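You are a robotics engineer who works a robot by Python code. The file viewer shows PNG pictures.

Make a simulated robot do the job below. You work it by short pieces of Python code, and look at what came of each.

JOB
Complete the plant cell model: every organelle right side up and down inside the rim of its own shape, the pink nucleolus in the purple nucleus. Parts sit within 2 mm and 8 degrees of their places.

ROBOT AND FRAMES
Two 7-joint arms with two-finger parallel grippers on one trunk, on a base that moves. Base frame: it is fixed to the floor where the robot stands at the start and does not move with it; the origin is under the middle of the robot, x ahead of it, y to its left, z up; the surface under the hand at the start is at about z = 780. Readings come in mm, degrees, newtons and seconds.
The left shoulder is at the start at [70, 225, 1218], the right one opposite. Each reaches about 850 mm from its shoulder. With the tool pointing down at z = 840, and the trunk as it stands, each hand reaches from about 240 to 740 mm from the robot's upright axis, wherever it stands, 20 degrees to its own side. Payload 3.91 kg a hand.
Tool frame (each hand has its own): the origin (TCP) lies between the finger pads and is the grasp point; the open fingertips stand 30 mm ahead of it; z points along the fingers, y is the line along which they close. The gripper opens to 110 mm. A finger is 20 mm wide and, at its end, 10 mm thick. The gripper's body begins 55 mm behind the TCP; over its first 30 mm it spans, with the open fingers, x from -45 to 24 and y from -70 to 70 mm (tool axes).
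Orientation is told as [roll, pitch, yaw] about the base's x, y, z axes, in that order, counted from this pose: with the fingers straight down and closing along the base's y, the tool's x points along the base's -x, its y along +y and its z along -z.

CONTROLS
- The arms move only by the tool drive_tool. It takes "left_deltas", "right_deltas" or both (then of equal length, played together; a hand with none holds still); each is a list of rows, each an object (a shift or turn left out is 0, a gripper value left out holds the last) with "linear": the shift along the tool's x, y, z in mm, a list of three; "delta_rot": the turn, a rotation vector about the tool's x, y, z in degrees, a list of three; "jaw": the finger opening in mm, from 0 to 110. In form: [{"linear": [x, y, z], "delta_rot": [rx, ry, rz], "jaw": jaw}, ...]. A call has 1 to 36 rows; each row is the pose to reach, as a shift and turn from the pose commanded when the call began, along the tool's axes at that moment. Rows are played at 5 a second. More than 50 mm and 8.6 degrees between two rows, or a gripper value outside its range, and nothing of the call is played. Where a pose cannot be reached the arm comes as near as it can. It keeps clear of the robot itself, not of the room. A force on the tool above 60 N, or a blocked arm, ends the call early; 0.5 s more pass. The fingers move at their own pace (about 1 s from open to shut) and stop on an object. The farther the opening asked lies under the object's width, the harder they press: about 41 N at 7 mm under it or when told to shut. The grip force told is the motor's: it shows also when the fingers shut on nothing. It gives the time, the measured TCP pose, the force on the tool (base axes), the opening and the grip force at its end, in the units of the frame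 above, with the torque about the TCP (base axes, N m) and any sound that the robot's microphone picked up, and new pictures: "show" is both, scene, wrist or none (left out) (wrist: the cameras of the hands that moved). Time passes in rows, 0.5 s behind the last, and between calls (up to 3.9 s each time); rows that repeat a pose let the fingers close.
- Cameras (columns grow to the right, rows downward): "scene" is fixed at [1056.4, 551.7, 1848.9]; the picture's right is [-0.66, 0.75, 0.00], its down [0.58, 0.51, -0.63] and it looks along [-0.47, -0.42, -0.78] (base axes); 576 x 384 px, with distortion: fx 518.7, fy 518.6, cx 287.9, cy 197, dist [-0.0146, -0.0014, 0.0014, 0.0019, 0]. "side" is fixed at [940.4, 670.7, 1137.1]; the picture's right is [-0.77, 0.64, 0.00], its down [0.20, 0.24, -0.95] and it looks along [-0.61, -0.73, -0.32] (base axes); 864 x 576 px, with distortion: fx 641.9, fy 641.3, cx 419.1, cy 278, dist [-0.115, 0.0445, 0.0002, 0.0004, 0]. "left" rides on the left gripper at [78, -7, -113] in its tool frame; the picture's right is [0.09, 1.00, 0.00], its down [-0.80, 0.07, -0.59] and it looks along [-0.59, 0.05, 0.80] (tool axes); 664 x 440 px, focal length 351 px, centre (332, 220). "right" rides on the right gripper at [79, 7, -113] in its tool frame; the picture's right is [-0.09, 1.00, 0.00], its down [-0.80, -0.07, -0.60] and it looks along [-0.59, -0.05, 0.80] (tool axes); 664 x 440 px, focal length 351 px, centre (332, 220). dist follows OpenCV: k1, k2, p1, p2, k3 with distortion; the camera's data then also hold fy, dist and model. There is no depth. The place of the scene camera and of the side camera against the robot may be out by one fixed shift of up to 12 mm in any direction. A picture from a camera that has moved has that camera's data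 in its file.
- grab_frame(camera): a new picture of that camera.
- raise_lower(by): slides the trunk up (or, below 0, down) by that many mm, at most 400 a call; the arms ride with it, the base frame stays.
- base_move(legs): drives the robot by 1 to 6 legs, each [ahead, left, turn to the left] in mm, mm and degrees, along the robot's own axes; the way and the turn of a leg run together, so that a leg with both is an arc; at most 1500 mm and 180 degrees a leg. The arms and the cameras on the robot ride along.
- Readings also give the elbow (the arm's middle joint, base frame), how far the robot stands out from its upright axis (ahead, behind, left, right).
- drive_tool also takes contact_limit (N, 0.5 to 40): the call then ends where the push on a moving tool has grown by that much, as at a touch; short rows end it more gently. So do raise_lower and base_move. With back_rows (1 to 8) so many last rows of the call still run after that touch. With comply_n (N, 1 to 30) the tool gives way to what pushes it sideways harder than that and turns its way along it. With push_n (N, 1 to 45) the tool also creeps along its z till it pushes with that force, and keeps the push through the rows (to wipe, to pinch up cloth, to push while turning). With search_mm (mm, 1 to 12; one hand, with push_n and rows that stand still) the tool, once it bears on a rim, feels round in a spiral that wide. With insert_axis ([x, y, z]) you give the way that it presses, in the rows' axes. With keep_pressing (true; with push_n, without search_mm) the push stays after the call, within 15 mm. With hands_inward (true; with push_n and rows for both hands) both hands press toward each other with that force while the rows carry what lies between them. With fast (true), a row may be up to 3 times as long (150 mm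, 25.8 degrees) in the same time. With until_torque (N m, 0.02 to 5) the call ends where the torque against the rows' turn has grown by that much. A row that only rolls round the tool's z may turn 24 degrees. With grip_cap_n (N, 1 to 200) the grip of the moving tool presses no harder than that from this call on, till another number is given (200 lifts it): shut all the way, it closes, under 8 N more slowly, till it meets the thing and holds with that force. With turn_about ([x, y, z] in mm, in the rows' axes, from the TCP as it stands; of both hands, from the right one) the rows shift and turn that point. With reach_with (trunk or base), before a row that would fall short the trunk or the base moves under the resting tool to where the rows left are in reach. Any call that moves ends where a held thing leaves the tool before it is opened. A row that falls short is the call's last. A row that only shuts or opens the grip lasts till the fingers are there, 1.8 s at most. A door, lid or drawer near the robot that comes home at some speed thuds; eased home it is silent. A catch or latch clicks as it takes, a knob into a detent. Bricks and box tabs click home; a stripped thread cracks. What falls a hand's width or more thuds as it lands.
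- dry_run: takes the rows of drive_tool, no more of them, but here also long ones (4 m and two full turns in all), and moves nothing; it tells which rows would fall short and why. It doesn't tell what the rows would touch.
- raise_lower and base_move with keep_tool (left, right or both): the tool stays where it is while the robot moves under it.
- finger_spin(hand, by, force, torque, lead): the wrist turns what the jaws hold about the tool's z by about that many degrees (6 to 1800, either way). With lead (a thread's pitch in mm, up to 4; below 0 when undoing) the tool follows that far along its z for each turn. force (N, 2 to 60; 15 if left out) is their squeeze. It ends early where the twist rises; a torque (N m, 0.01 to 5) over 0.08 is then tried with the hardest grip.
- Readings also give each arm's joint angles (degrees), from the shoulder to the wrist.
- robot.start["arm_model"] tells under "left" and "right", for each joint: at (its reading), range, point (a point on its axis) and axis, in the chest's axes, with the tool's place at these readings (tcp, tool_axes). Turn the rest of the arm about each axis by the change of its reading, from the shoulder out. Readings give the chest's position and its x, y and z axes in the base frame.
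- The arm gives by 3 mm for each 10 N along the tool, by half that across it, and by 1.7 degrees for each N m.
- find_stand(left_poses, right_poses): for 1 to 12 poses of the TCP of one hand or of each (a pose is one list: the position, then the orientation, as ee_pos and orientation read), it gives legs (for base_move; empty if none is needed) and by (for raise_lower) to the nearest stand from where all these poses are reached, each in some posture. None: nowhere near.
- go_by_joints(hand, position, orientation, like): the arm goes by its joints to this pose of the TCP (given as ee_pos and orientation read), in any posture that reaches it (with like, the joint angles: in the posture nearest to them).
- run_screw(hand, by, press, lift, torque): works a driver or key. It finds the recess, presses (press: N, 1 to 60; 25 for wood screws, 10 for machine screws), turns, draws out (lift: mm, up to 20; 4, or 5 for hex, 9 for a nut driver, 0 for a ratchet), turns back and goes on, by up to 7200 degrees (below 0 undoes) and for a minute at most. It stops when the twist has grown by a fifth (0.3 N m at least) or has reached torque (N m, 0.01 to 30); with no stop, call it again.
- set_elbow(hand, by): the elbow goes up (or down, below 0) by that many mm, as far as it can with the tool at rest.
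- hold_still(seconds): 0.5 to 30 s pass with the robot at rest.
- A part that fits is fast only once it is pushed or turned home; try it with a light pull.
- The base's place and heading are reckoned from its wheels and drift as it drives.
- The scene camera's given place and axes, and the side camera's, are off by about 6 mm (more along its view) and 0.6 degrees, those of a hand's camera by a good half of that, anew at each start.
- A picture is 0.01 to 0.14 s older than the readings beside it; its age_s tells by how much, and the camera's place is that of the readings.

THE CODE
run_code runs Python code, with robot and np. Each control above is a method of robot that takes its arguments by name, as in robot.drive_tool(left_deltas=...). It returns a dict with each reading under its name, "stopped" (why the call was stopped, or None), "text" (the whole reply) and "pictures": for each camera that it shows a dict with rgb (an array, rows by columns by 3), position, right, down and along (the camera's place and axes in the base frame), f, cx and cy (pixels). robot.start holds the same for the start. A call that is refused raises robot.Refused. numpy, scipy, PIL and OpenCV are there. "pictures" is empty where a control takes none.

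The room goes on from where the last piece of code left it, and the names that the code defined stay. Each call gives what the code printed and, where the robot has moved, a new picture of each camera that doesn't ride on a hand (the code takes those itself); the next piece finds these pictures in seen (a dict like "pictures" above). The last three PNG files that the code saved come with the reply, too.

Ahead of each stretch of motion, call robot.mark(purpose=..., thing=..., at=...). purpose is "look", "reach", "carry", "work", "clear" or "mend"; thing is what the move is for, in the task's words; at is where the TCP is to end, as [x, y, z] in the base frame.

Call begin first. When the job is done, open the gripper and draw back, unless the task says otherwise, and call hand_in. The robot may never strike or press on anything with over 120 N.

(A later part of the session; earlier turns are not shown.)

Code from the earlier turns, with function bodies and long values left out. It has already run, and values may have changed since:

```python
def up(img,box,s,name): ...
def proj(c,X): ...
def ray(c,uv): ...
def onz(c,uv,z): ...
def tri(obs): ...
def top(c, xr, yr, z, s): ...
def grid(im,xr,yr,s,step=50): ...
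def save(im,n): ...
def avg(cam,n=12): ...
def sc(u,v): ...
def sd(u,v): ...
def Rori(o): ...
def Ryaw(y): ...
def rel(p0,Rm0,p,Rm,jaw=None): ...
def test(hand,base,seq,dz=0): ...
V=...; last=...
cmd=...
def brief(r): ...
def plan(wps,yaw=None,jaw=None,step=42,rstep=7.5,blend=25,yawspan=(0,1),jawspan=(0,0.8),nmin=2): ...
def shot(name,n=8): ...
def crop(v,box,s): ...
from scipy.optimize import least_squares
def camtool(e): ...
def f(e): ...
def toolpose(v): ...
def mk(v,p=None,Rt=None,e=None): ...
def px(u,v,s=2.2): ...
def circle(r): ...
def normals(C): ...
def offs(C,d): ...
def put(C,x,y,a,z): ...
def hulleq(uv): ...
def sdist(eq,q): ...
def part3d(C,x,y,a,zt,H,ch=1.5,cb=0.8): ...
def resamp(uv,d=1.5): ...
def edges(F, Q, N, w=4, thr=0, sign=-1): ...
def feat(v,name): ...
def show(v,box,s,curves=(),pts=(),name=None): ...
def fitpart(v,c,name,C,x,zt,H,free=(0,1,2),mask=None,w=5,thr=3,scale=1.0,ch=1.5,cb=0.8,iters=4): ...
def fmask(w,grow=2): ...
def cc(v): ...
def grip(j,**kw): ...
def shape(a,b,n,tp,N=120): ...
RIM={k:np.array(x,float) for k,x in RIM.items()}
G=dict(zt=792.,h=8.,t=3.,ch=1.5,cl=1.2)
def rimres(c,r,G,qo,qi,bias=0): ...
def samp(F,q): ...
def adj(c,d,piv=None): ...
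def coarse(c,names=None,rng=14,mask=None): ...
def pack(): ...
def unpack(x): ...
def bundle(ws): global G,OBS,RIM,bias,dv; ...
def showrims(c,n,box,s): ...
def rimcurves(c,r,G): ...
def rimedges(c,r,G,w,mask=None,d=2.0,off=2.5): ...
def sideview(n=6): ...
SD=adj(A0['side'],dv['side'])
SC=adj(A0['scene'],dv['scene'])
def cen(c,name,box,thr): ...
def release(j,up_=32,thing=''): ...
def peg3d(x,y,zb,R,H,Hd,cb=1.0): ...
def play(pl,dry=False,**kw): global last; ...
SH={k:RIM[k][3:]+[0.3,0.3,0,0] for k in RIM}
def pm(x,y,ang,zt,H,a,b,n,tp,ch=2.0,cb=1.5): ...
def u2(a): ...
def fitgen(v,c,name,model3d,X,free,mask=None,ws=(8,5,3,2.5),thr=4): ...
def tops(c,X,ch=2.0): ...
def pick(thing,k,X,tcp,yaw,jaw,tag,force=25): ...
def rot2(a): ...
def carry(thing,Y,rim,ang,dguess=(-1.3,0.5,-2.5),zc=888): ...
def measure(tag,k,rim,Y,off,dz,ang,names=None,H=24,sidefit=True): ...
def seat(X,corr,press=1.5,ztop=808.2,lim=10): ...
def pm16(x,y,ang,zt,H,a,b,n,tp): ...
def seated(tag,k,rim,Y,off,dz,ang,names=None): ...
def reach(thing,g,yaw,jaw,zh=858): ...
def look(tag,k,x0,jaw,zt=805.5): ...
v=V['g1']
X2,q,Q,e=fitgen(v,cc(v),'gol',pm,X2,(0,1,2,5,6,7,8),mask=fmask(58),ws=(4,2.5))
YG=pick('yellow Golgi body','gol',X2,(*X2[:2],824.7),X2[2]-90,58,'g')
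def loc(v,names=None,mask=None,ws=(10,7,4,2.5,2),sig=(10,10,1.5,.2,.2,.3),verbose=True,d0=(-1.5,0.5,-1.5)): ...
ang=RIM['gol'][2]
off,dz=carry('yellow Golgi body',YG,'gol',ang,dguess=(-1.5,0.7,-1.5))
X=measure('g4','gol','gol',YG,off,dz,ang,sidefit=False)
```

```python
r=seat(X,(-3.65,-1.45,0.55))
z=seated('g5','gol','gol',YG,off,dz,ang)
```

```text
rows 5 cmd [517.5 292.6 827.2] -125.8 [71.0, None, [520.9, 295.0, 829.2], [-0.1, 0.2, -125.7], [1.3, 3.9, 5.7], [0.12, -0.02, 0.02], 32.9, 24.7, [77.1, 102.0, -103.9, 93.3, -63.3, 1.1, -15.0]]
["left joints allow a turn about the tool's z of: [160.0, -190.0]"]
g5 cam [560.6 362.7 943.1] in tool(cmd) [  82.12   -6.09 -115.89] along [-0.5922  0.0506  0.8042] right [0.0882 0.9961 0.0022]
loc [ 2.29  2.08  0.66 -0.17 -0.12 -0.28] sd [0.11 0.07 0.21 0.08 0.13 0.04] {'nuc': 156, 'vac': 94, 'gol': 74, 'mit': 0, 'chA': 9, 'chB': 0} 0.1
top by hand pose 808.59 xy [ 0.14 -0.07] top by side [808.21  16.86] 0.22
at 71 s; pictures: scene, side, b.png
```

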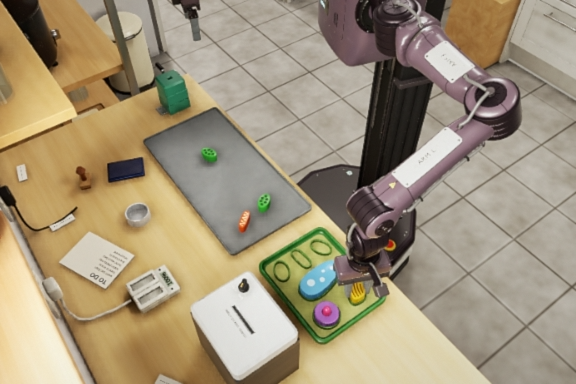

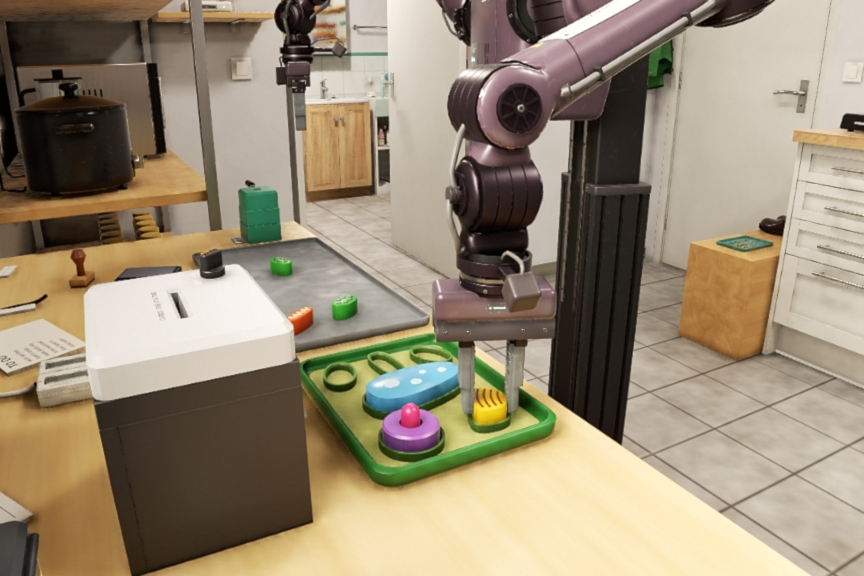

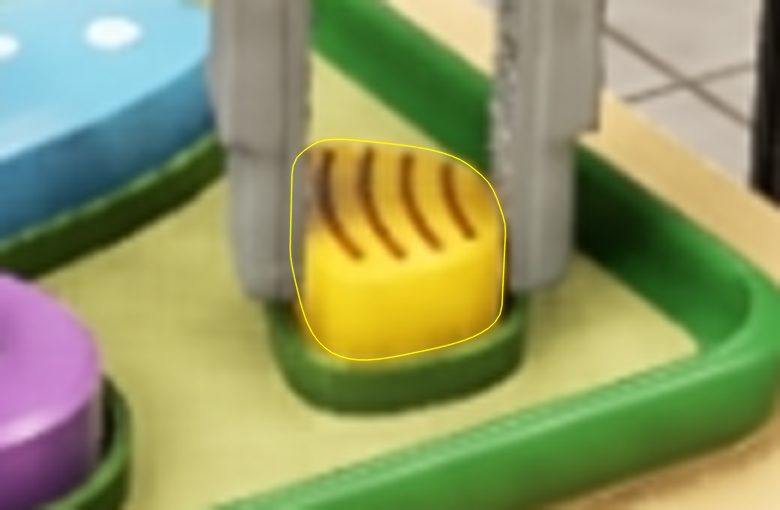

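```python
release(42,thing='yellow Golgi body')
shot('g6',6)
reach('orange mitochondrion',(545,-40.5),-154.5,44)
X2=look('m1','mit',(545,-40.5,-154.5),44,806.3)
```

```text
rows 3 cmd [517.5 292.6 859.2] -125.8 [73.4, None, [521.6, 292.7, 858.4], [0.0, -0.2, -125.9], [-0.5, 0.4, 0.1], [0.02, -0.03, -0.01], 41.7, 0.0, [78.1, 104.2, -99.0, 95.3, -69.3, 1.1, -15.3]]
["left joints allow a turn about the tool's z of: [160.0, -190.0]"]
g6 cam [562.7 361.4 971.9] in tool(cmd) [  82.29   -3.63 -112.69] along [-0.593   0.0493  0.8037] right [0.0874 0.9962 0.0034]
rows 12 cmd [545.  -40.5 858. ] -154.5 [76.2, None, [546.1, -41.8, 859.0], [0.0, -0.1, -154.6], [0.2, -0.4, -0.4], [0.01, -0.02, 0.01], 44.6, 0.1, [86.6, 59.0, -102.9, 98.2, -74.4, -4.0, 3.9]]
["left joints allow a turn about the tool's z of: [180.0, -170.0]"]
m1 cam [614.1  -2.  972.3] in tool(cmd) [  78.94   -5.   -114.3 ] along [-0.5942  0.052   0.8028] right [0.0874 0.9962 0.0003]
[ 548.7   -36.38 -153.14  808.68   24.     26.73    9.13    3.09    0.  ] 0.31 269
[ 547.87  -36.82 -153.11  806.3    24.     26.87    9.48    3.04    0.  ] 0.12 268
at 76 s; pictures: scene, side, a.png
```

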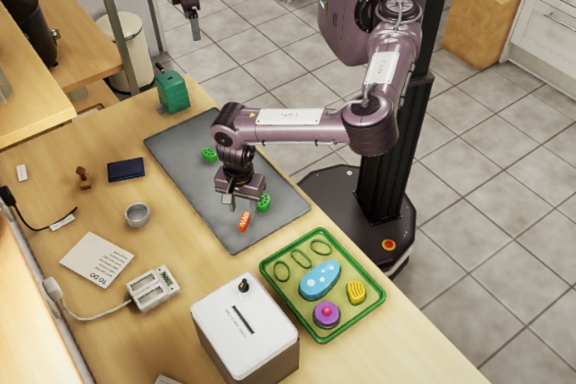

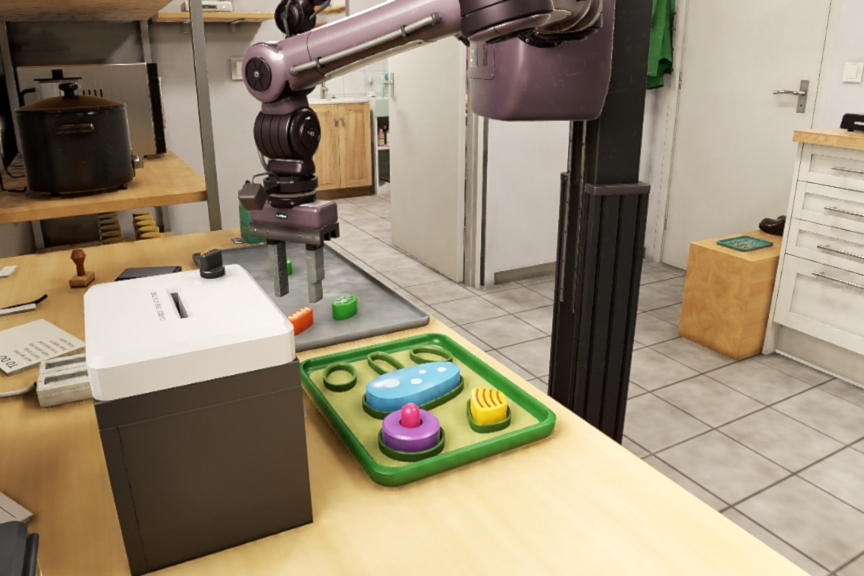

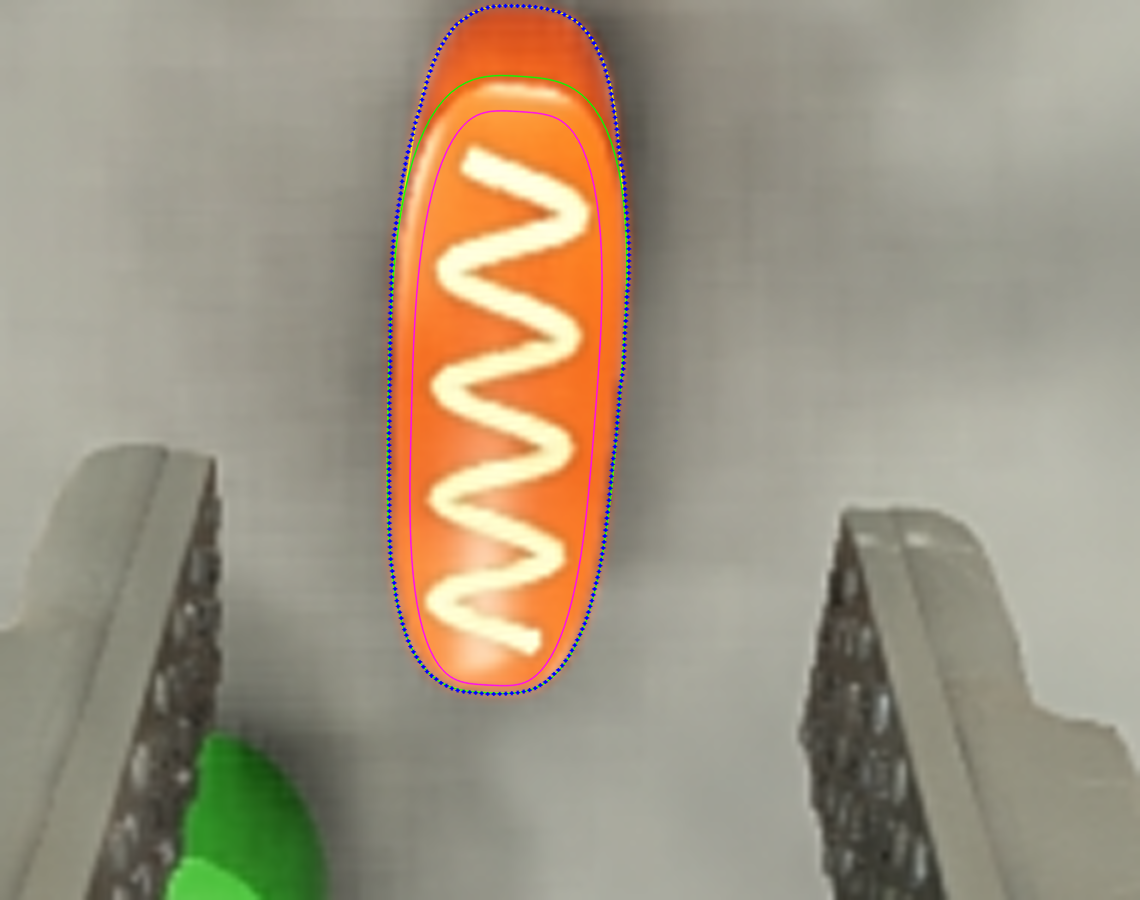

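```python
YM=pick('orange mitochondrion','mit',X2,(*X2[:2],824.8),X2[2],44.6,'m')
if 16<last['left_width']<20.5:
    ang=RIM['mit'][2]-180
    off,dz=carry('orange mitochondrion',YM,'mit',ang,dguess=(1.5,2.3,-1.2),zc=876)
    X=measure('m4','mit','mit',YM,off,dz,ang,sidefit=False)
```

```text
rows 7 cmd [547.9 -36.8 824.8] -153.1 [78.4, None, [548.7, -34.4, 825.6], [0.3, -0.1, -153.5], [0.4, -0.4, 0.3], [-0.02, -0.01, -0.01], 44.6, 0.1, [82.7, 58.5, -104.0, 95.3, -69.7, -5.7, 2.3]]
["left joints allow a turn about the tool's z of: [180.0, -170.0]"]
m2 cam [616.6   7.1 938.6] in tool(cmd) [  81.16   -8.09 -113.8 ] along [-0.594   0.053   0.8027] right [ 0.0815  0.9967 -0.0055]
[ 547.3   -38.96 -153.2   805.34   24.     26.87    9.48    3.04    0.  ] 0.14 299
rows 1 cmd [547.9 -36.8 824.8] -153.1 [80.1, None, [548.9, -36.3, 826.3], [0.1, 0.0, -153.1], [-0.2, -0.4, -0.4], [0.0, 0.01, 0.03], 17.7, 22.6, [82.7, 58.2, -103.8, 95.1, -70.1, -5.7, 2.8]]
["left joints allow a turn about the tool's z of: [180.0, -170.0]"]
m3 cam [616.5   5.2 940.7] in tool(cmd) [  80.21   -6.44 -115.9 ] along [-0.5922  0.0535  0.8041] right [0.0909 0.9958 0.0008]
[ 546.65  -37.44 -152.71  805.62   24.     26.87    9.48    3.04    0.  ] 0.12 171
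rows 14 cmd [530.4 137.  843.8] -97.5 [83.1, None, [534.1, 138.4, 844.5], [-0.1, -0.1, -97.8], [0.0, 0.0, 0.3], [0.02, -0.01, -0.01], 17.7, 22.6, [79.5, 87.7, -99.7, 104.2, -70.4, -5.4, 37.4]]
["left joints allow a turn about the tool's z of: [210.0, -130.0]"]
m4 cam [536.  216.9 959.2] in tool(cmd) [  79.94   -4.81 -115.43] along [-0.5914  0.0484  0.8049] right [0.0817 0.9967 0.    ]
loc [-0.11  1.34  0.23 -0.15  0.03 -0.21] sd [0.08 0.08 0.06 0.1  0.06 0.03] {'nuc': 0, 'vac': 125, 'gol': 0, 'mit': 114, 'chA': 244, 'chB': 287} 0.16
hand [530.13 137.11 -97.71 824.82] 0.36 170 expected [530.07 137.   -97.09] rim-part [1.55 0.84 0.62]
at 83 s; pictures: scene, side, a.png, b.png
```

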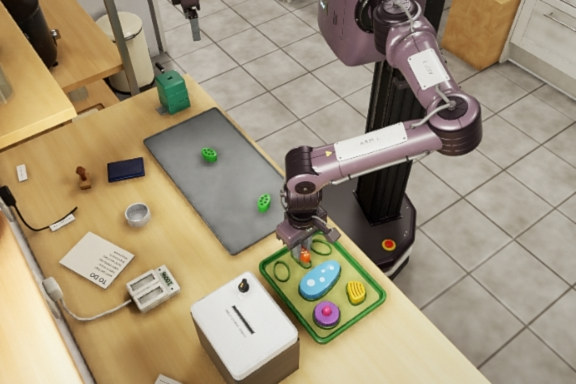

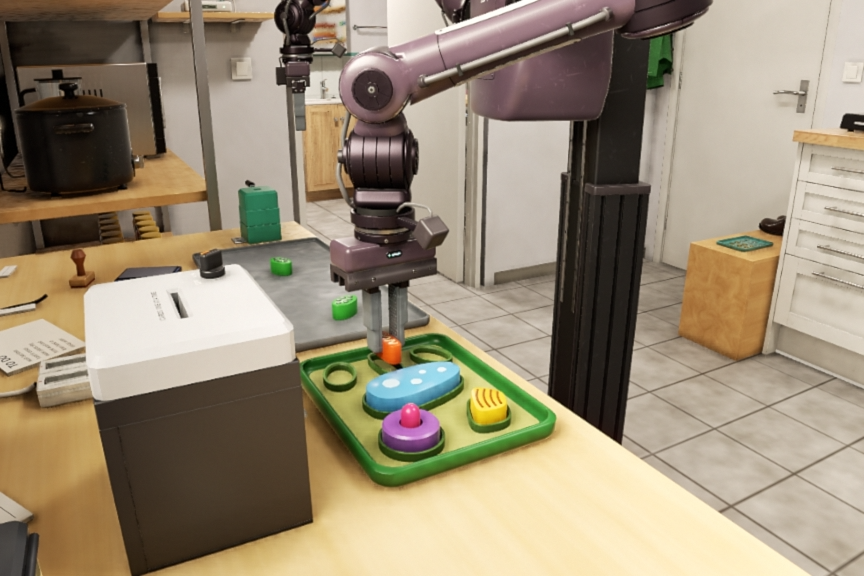

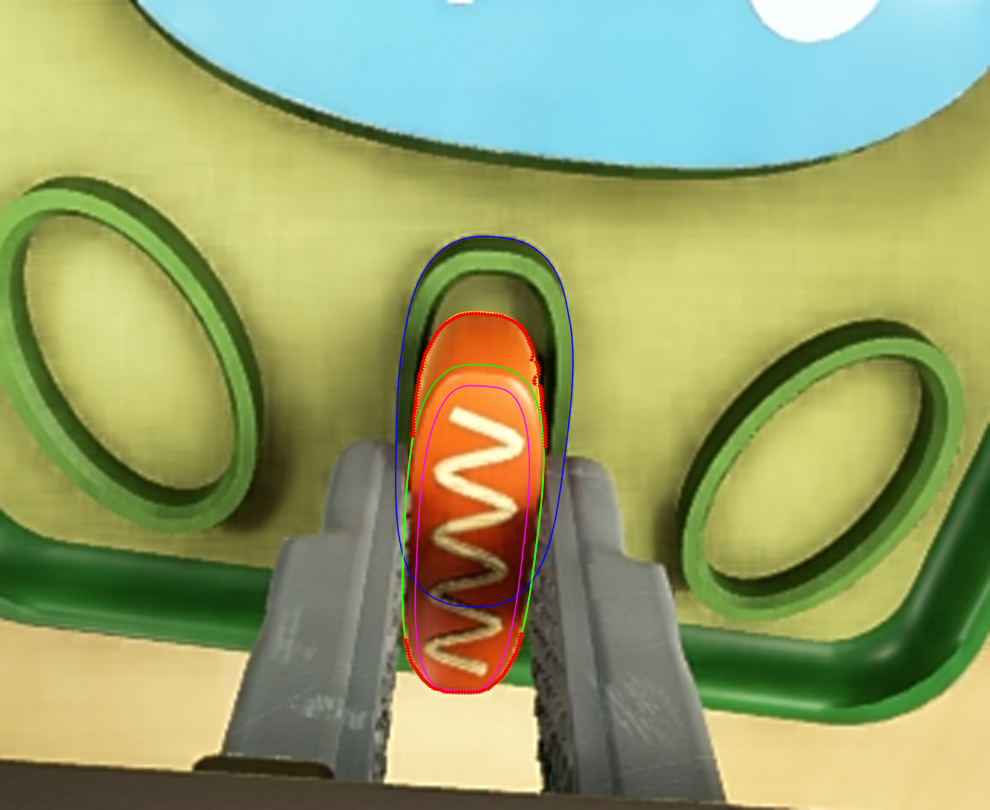

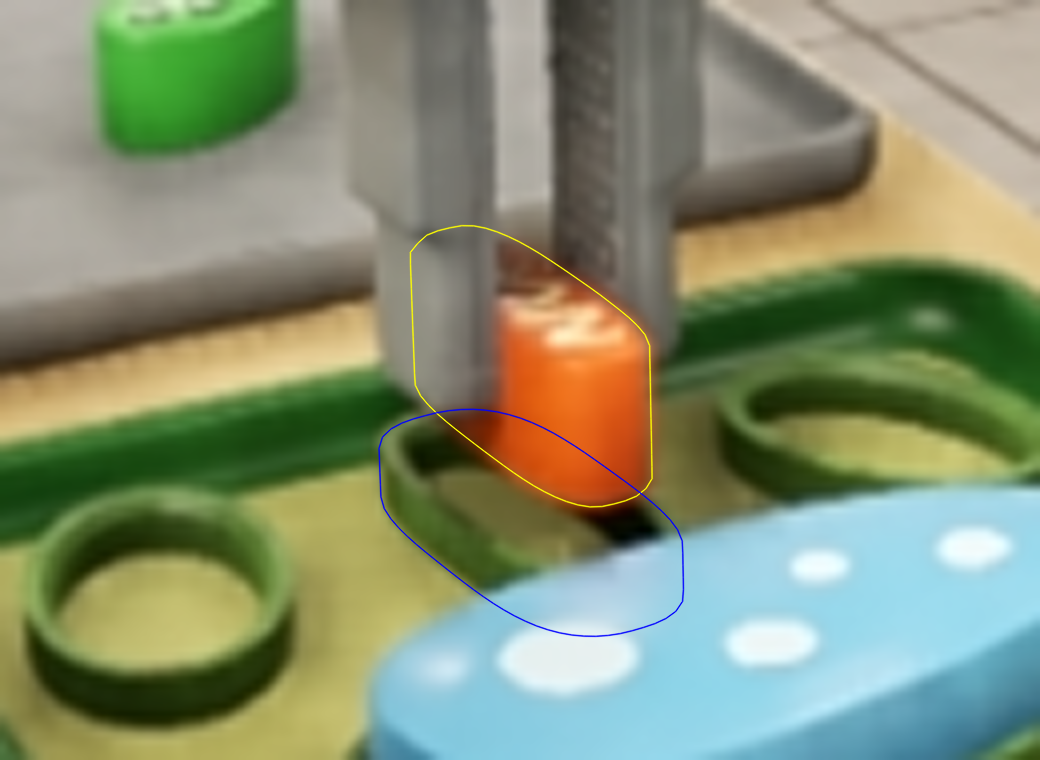

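```python
r=seat(X,(1.55,0.8,0.55),press=1.3)
z=seated('m5','mit','mit',YM,off,dz,ang)
```

```text
rows 5 cmd [531.9 137.8 825.9] -96.9 [84.5, None, [533.0, 138.9, 828.7], [0.0, -0.1, -97.2], [-0.7, 2.6, 5.7], [0.03, 0.04, -0.03], 17.6, 22.0, [77.6, 86.2, -100.6, 102.1, -67.5, -5.6, 37.2]]
["left joints allow a turn about the tool's z of: [210.0, -130.0]"]
m5 cam [535.7 217.6 942. ] in tool(cmd) [  79.66   -5.87 -116.14] along [-0.5932  0.0488  0.8036] right [ 0.0819  0.9967 -0.0001]
loc [-0.05  1.74  1.8  -0.13  0.09 -0.25] sd [0.06 0.05 0.05 0.09 0.06 0.03] {'nuc': 0, 'vac': 117, 'gol': 0, 'mit': 71, 'chA': 239, 'chB': 312} 0.18
top by hand pose 808.47 xy [-0.    0.24] top by side [808.72  17.06] 0.25
at 85 s; pictures: scene, side, b.png
```

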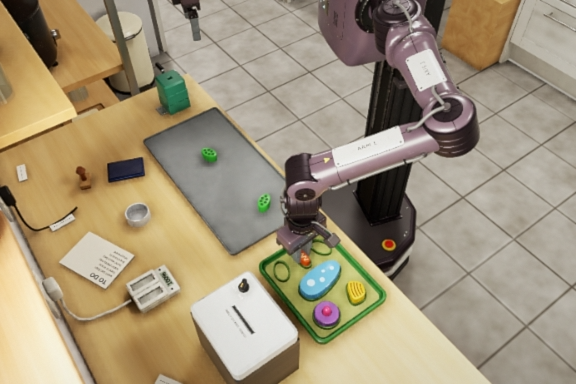

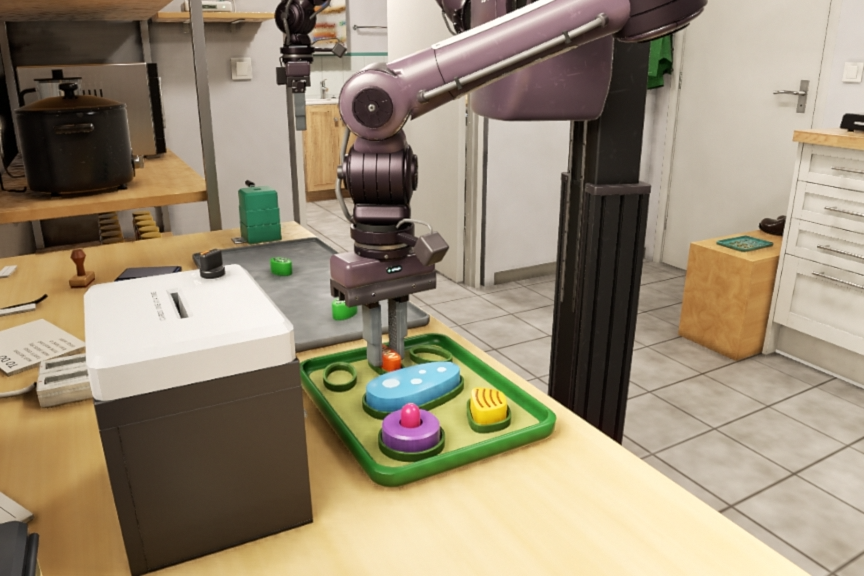

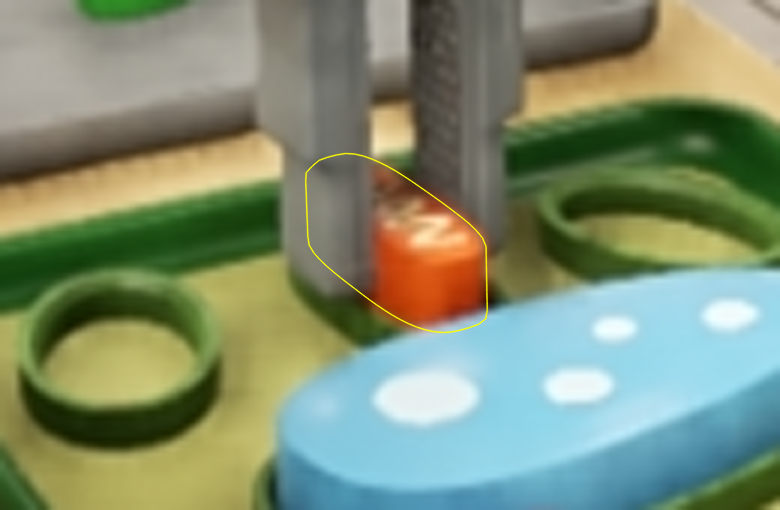

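```python
release(27,thing='orange mitochondrion')
shot('m6',8)
def reach(thing,g,yaw,jaw,zh=858,zc=878):
    robot.mark(purpose='reach',thing=thing,at=[round(float(g[0]),1),round(float(g[1]),1),825])
    g=np.array(g,float); L=np.linalg.norm(g-cmd['p'][:2]); u=(g-cmd['p'][:2])/L
    play(plan([(*(cmd['p'][:2]+25*u),zc),(*(g-8*u),zc),(*g,zh)],yaw=yaw,jaw=jaw,blend=[(25,50),(60,20)],yawspan=(0.02,0.98)),dry=True)
reach('green chloroplast',(471,-41),-158.5,52)
X2=look('c1','chl',(471,-41,-158.5),52,806.3)
```

```text
rows 3 cmd [531.9 137.8 857.9] -96.9 [86.8, None, [532.4, 140.7, 860.4], [0.0, -0.2, -97.2], [0.4, -0.2, -0.2], [0.0, -0.04, -0.03], 26.6, 0.0, [79.9, 88.6, -97.3, 104.8, -73.0, -4.7, 37.9]]
["left joints allow a turn about the tool's z of: [210.0, -130.0]"]
m6 cam [537.  219.  972.8] in tool(cmd) [  81.21   -4.74 -114.94] along [-0.5922  0.0485  0.8043] right [0.0834 0.9965 0.0013]
rows 13 cmd [471. -41. 858.] -158.5 [89.7, None, [471.9, -38.8, 858.4], [0.3, 0.3, -158.8], [-0.4, 0.5, 0.7], [-0.02, 0.03, 0.03], 51.9, 0.0, [81.0, 63.9, -97.8, 114.2, -76.8, -10.6, 10.3]]
["left joints allow a turn about the tool's z of: [180.0, -160.0]"]
c1 cam [542.1  -4.8 973. ] in tool(cmd) [  79.42   -7.62 -115.  ] along [-0.5876  0.0533  0.8074] right [ 0.0865  0.9963 -0.0029]
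[ 471.67  -43.01 -157.86  806.82   24.     23.53   14.13    2.03    0.  ] 0.11 252
[ 471.45  -43.12 -157.87  806.3    24.     23.75   14.16    2.      0.  ] 0.09 252
at 90 s; pictures: scene, side, a.png
```

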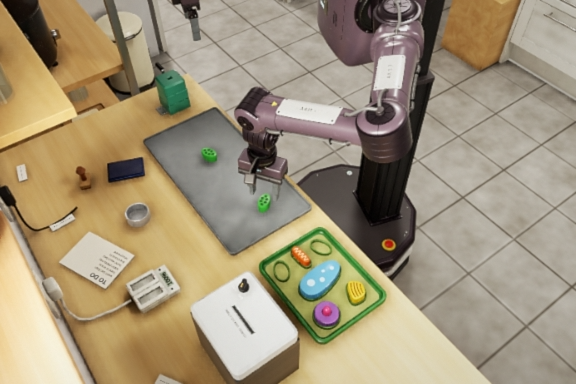

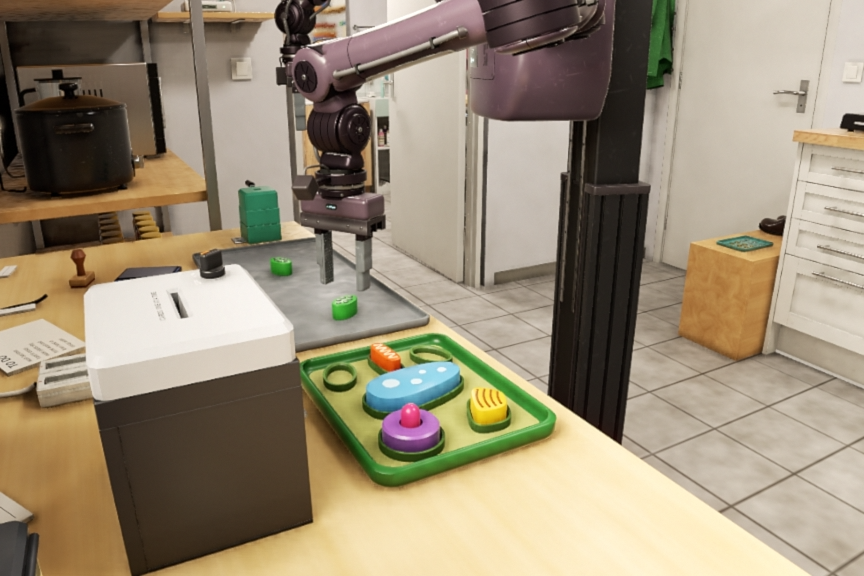

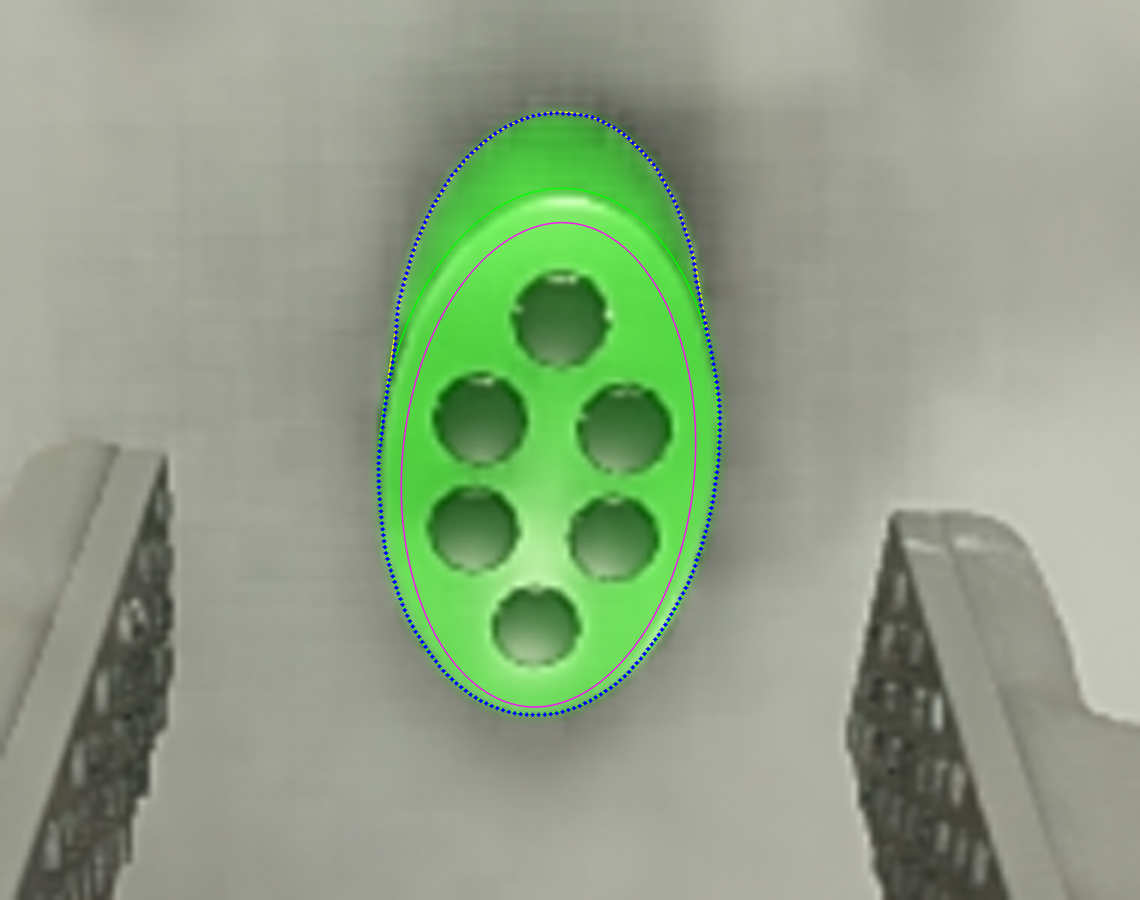

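```python
YC=pick('green chloroplast','chl',X2,(*X2[:2],824.8),X2[2],52,'c')
if 25<last['left_width']<30:
    ang=RIM['chA'][2]-180
    off,dz=carry('green chloroplast',YC,'chA',ang,dguess=(0.8,1.5,-0.3),zc=878)
    X=measure('c4','chl','chA',YC,off,dz,ang,sidefit=False)
```

```text
rows 7 cmd [471.4 -43.1 824.8] -157.9 [91.8, None, [472.8, -43.1, 826.2], [0.2, 0.1, -158.1], [-0.7, 0.0, -0.4], [0.02, 0.02, 0.01], 51.9, 0.1, [77.1, 61.9, -99.3, 110.6, -72.3, -13.3, 8.6]]
["left joints allow a turn about the tool's z of: [180.0, -160.0]"]
c2 cam [542.4  -7.3 939.7] in tool(cmd) [  79.22   -6.45 -114.9 ] along [-0.5891  0.0521  0.8063] right [ 0.0836  0.9965 -0.0033]
[ 471.22  -42.49 -158.    806.03   24.     23.75   14.16    2.      0.  ] 0.14 293
rows 1 cmd [471.4 -43.1 824.8] -157.9 [93.3, None, [472.5, -43.1, 826.4], [0.0, 0.0, -158.1], [1.0, 0.5, 0.9], [0.0, 0.0, 0.02], 27.8, 23.9, [77.1, 61.8, -99.2, 110.4, -72.5, -12.9, 8.5]]
["left joints allow a turn about the tool's z of: [180.0, -160.0]"]
c3 cam [543.2  -6.6 939.9] in tool(cmd) [  80.22   -6.8  -115.1 ] along [-0.5923  0.0518  0.804 ] right [ 0.085   0.9964 -0.0015]
[ 471.79  -43.04 -157.8   806.6    24.     23.75   14.16    2.      0.  ] 0.08 196
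rows 10 cmd [587.6 125.1 841.9] -121.5 [95.7, None, [589.9, 125.3, 842.3], [0.1, 0.0, -121.7], [0.0, 0.1, -0.2], [-0.03, 0.03, -0.02], 27.8, 23.8, [79.9, 78.3, -98.4, 90.3, -71.4, -2.3, 9.8]]
["left joints allow a turn about the tool's z of: [180.0, -160.0]"]
c4 cam [625.6 194.5 955.3] in tool(cmd) [  79.04   -3.91 -113.41] along [-0.5921  0.0525  0.8042] right [ 0.0852  0.9963 -0.0024]
loc [ 0.05 -0.17 -0.57 -0.11  0.02 -0.26] sd [0.07 0.12 0.2  0.12 0.09 0.03] {'nuc': 0, 'vac': 107, 'gol': 0, 'mit': 61, 'chA': 130, 'chB': 235} 0.15
hand [ 588.    125.12 -122.02  823.12] 0.23 165 expected [ 587.93  125.15 -121.41] rim-part [0.68 1.7  0.61]
at 96 s; pictures: scene, side, a.png, b.png
```

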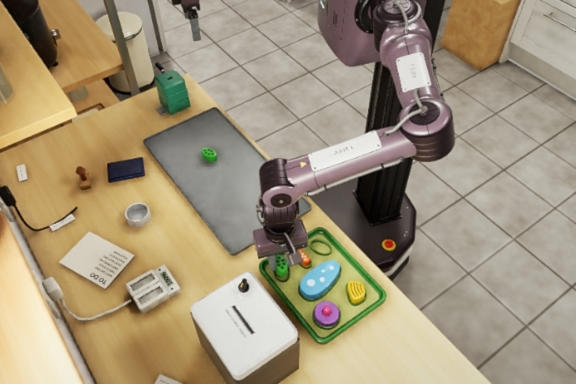

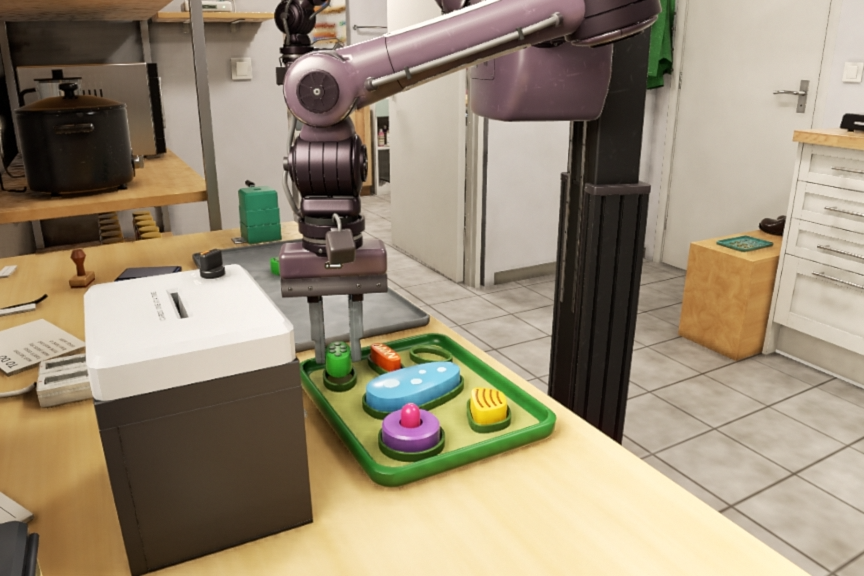

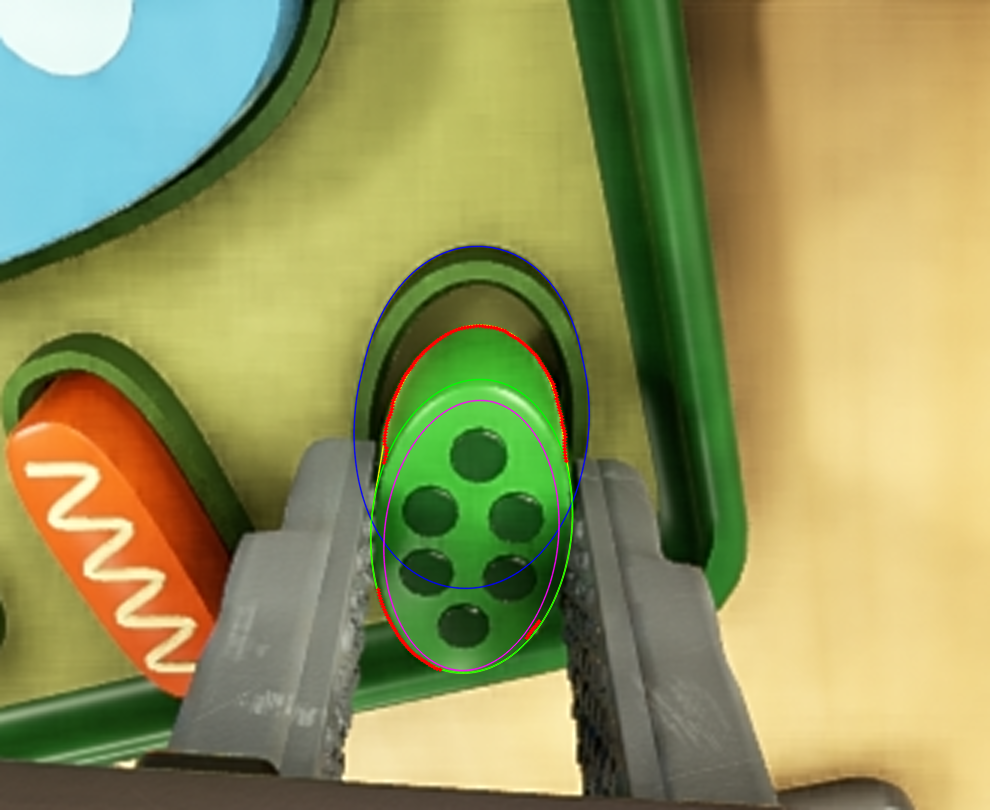

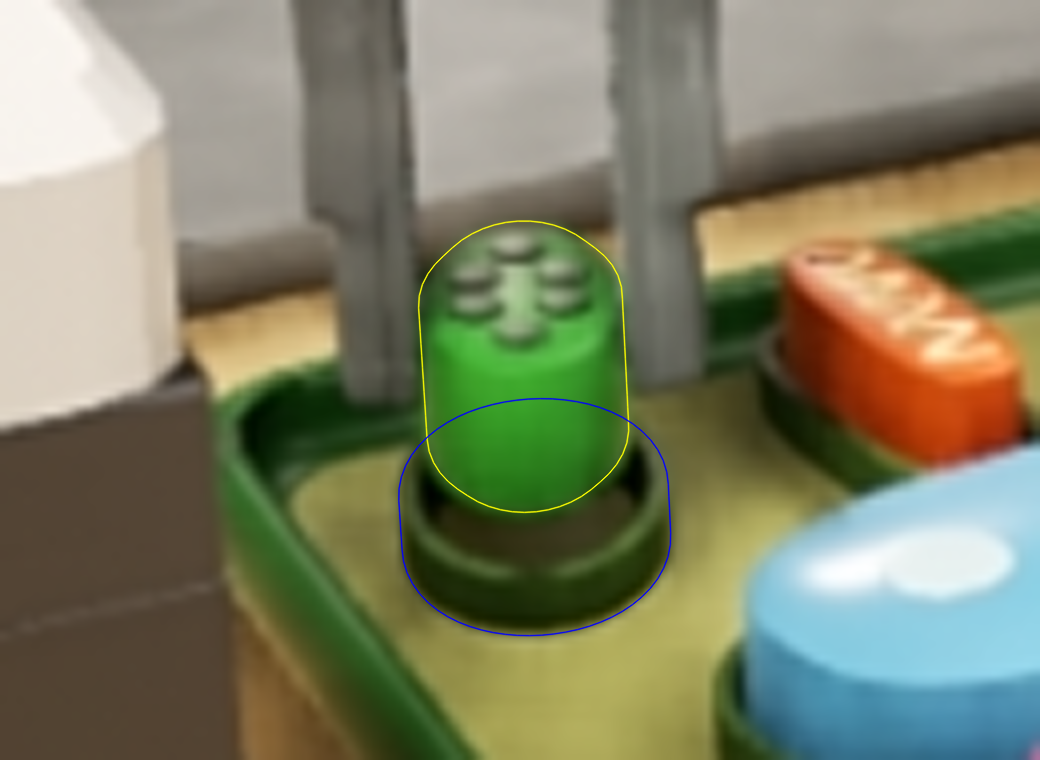

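```python
r=seat(X,(0.75,1.7,0.5),press=0.9)
z=seated('c5','chl','chA',YC,off,dz,ang)
```

```text
rows 5 cmd [588.4 126.8 826.1] -121.0 [97.1, None, [590.3, 128.2, 827.9], [0.2, 0.0, -121.1], [1.0, -0.2, 3.0], [0.04, -0.02, 0.03], 27.8, 23.9, [78.1, 77.5, -98.9, 88.7, -69.1, -2.2, 9.5]]
["left joints allow a turn about the tool's z of: [180.0, -160.0]"]
c5 cam [626.5 198.6 941.7] in tool(cmd) [  81.2    -4.32 -115.62] along [-0.591   0.0535  0.8048] right [ 0.0862  0.9963 -0.0029]
loc [ 0.65  0.52  0.96 -0.18  0.1  -0.29] sd [0.06 0.08 0.2  0.11 0.08 0.03] {'nuc': 0, 'vac': 117, 'gol': 0, 'mit': 60, 'chA': 81, 'chB': 228} 0.14
top by hand pose 808.84 xy [0.6  0.72] top by side [809.72  17.73] 0.42
at 97 s; pictures: scene, side, b.png
```

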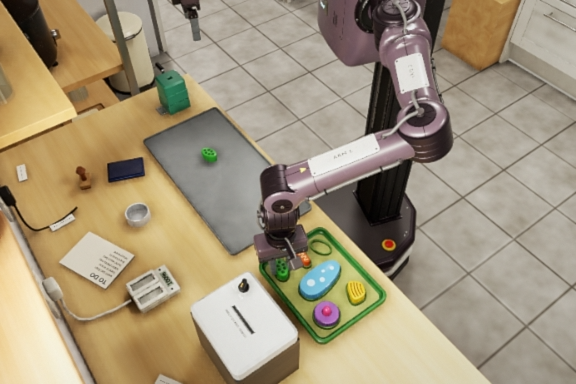

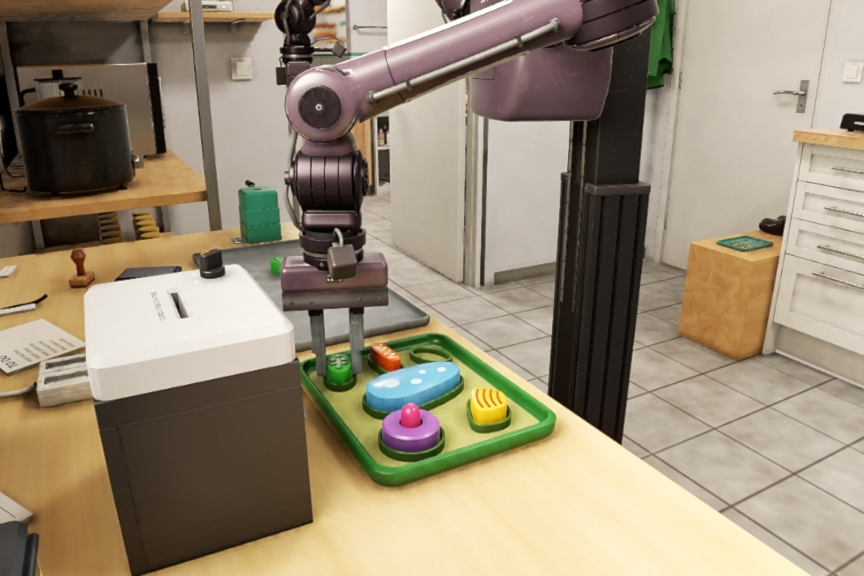

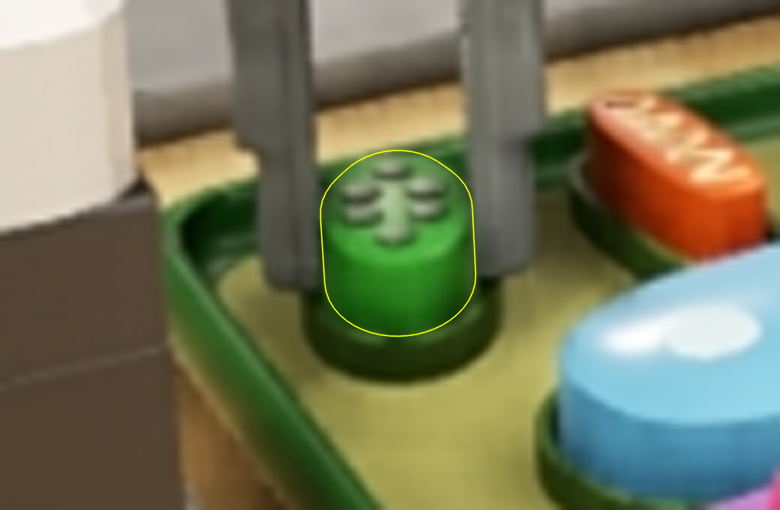

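```python
release(36,thing='green chloroplast')
shot('c6',8)
reach('second green chloroplast',(450.5,-278),-81,52)
X2=look('d1','chl',(450.5,-278,-81),52,806.2)
```

```text
rows 3 cmd [588.4 126.8 858.1] -121.0 [98.5, None, [591.0, 128.2, 860.5], [0.2, 0.0, -121.1], [-0.2, -0.4, 0.0], [0.02, 0.02, -0.01], 35.6, 0.2, [80.8, 79.5, -96.3, 91.2, -74.3, -2.1, 9.9]]
["left joints allow a turn about the tool's z of: [180.0, -160.0]"]
c6 cam [624.1 199.1 973. ] in tool(cmd) [  80.39   -6.64 -114.92] along [-0.5922  0.0524  0.8041] right [ 0.0852  0.9964 -0.0022]
rows 14 cmd [ 450.5 -278.   858. ] -81.0 [102.4, None, [452.9, -275.9, 858.5], [0.2, -0.1, -81.2], [0.1, 0.1, 0.2], [-0.01, 0.01, -0.05], 51.9, 0.1, [93.9, 16.3, -112.8, 85.0, -68.5, 5.0, 107.3]]
["left joints allow a turn about the tool's z of: [300.0, -70.0]"]
d1 cam [ 433.  -199.9  972.6] in tool(cmd) [  79.88   -5.07 -114.6 ] along [-0.5941  0.0543  0.8026] right [ 0.0849  0.9964 -0.0047]
[ 449.93 -277.87  -80.35  806.05   24.     23.53   14.13    2.03    0.  ] 0.14 252
[ 449.91 -277.8   -80.36  806.2    24.     23.51   14.22    1.99    0.  ] 0.12 252
at 102 s; pictures: scene, side, a.png
```

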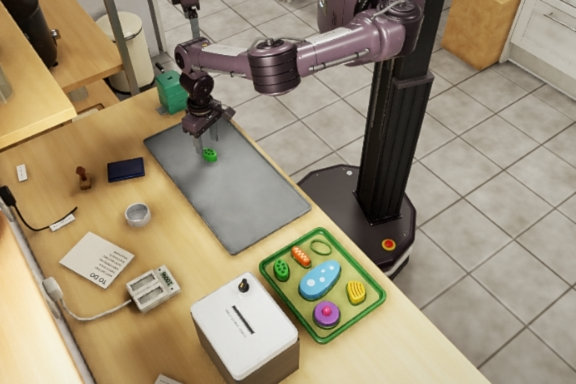

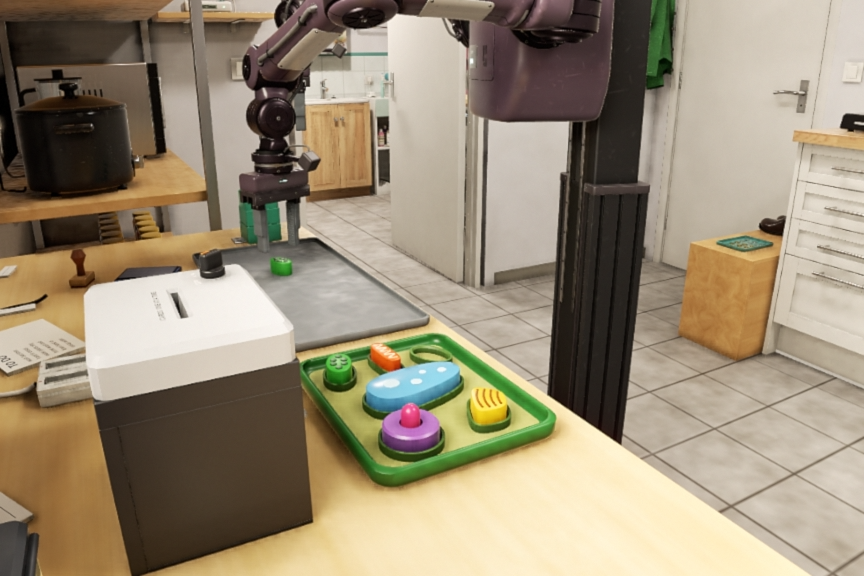

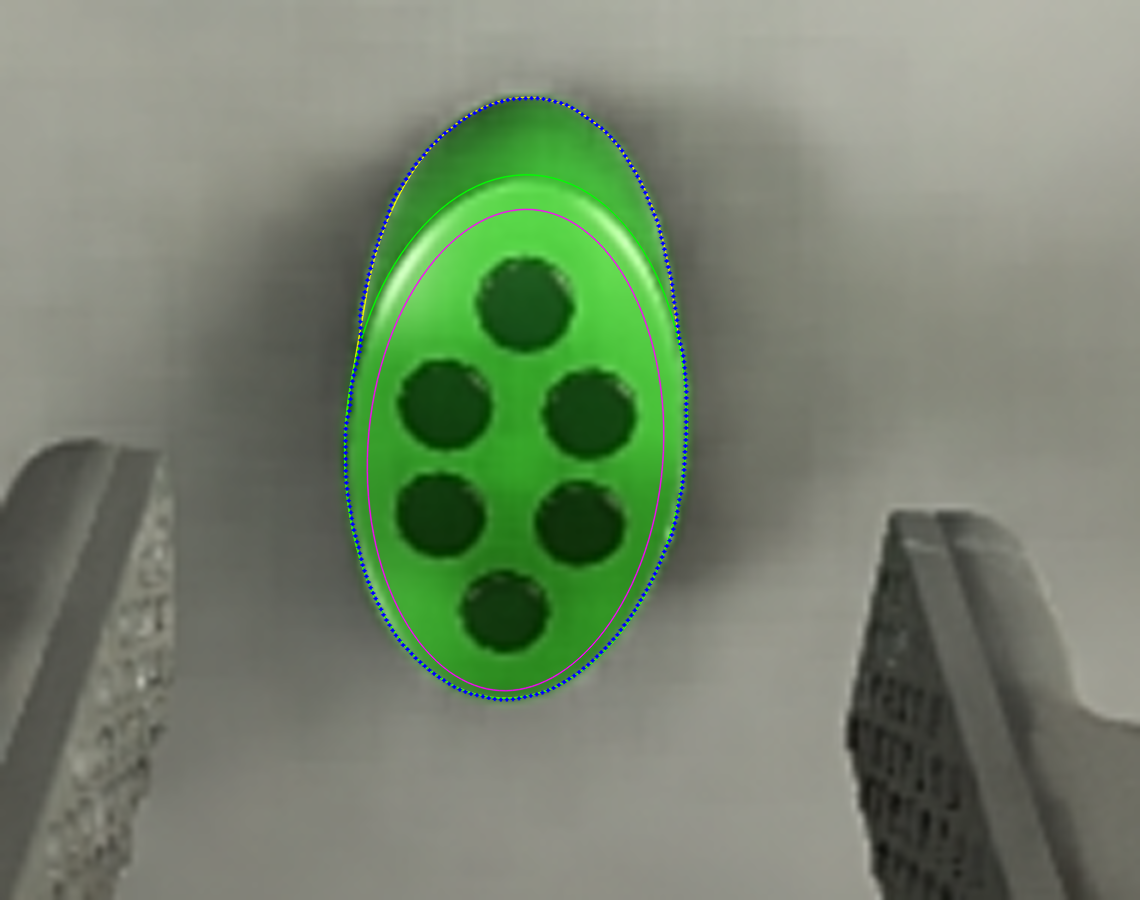

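```python
YD=pick('second green chloroplast','chl',X2,(*X2[:2],825),X2[2],52,'d')
if 25<last['left_width']<30:
    ang=RIM['chB'][2]-180
    off,dz=carry('second green chloroplast',YD,'chB',ang+0.4,dguess=(-0.3,1.5,-0.3),zc=878)
    X=measure('d4','chl','chB',YD,off,dz,ang,sidefit=False)
```

```text
rows 7 cmd [ 449.9 -277.8  825. ] -80.4 [104.5, None, [451.4, -277.6, 826.3], [0.4, 0.1, -80.7], [-0.5, 0.2, -0.4], [0.03, 0.01, 0.03], 51.9, 0.1, [90.2, 14.9, -114.2, 81.8, -66.0, 3.0, 106.4]]
["left joints allow a turn about the tool's z of: [300.0, -70.0]"]
d2 cam [ 431.1 -201.3  940.7] in tool(cmd) [  78.57   -5.74 -115.7 ] along [-0.593   0.0514  0.8036] right [ 0.0817  0.9966 -0.0035]
[ 450.48 -277.24  -80.58  805.28   24.     23.51   14.22    1.99    0.  ] 0.22 290
rows 1 cmd [ 449.9 -277.8  825. ] -80.4 [106.0, None, [451.5, -277.5, 826.4], [0.0, 0.0, -80.3], [0.1, 0.2, 1.3], [-0.02, 0.0, 0.0], 27.4, 23.4, [90.0, 14.9, -114.0, 81.5, -66.2, 3.2, 106.6]]
["left joints allow a turn about the tool's z of: [300.0, -70.0]"]
d3 cam [ 431.  -200.6  941.7] in tool(cmd) [  79.28   -5.72 -116.7 ] along [-0.5898  0.0543  0.8057] right [ 0.091   0.9958 -0.0007]
[ 449.9  -277.15  -80.63  805.46   24.     23.51   14.22    1.99    0.  ] 0.13 199
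rows 15 cmd [475.8 151.  843.2] -76.4 [110.1, None, [477.3, 154.2, 843.7], [0.0, -0.2, -76.6], [0.1, 0.3, -0.3], [0.01, 0.01, -0.02], 27.4, 23.6, [98.8, 97.6, -120.4, 114.7, -70.3, -10.0, 58.6]]
["left joints allow a turn about the tool's z of: [230.0, -110.0]"]
d4 cam [452.7 227.  956.8] in tool(cmd) [  79.3    -4.56 -113.57] along [-0.5953  0.0526  0.8017] right [ 0.0856  0.9963 -0.0018]
loc [-0.99  3.95 -1.   -0.15 -0.11 -0.29] sd [0.09 0.1  0.22 0.07 0.11 0.04] {'nuc': 13, 'vac': 160, 'gol': 0, 'mit': 46, 'chA': 76, 'chB': 90} 0.15
hand [474.86 155.44 -76.55 822.69] 0.38 194 expected [474.78 155.6  -77.03] rim-part [ 0.61 -2.29 -0.49]
at 110 s; pictures: scene, side, a.png, b.png
```

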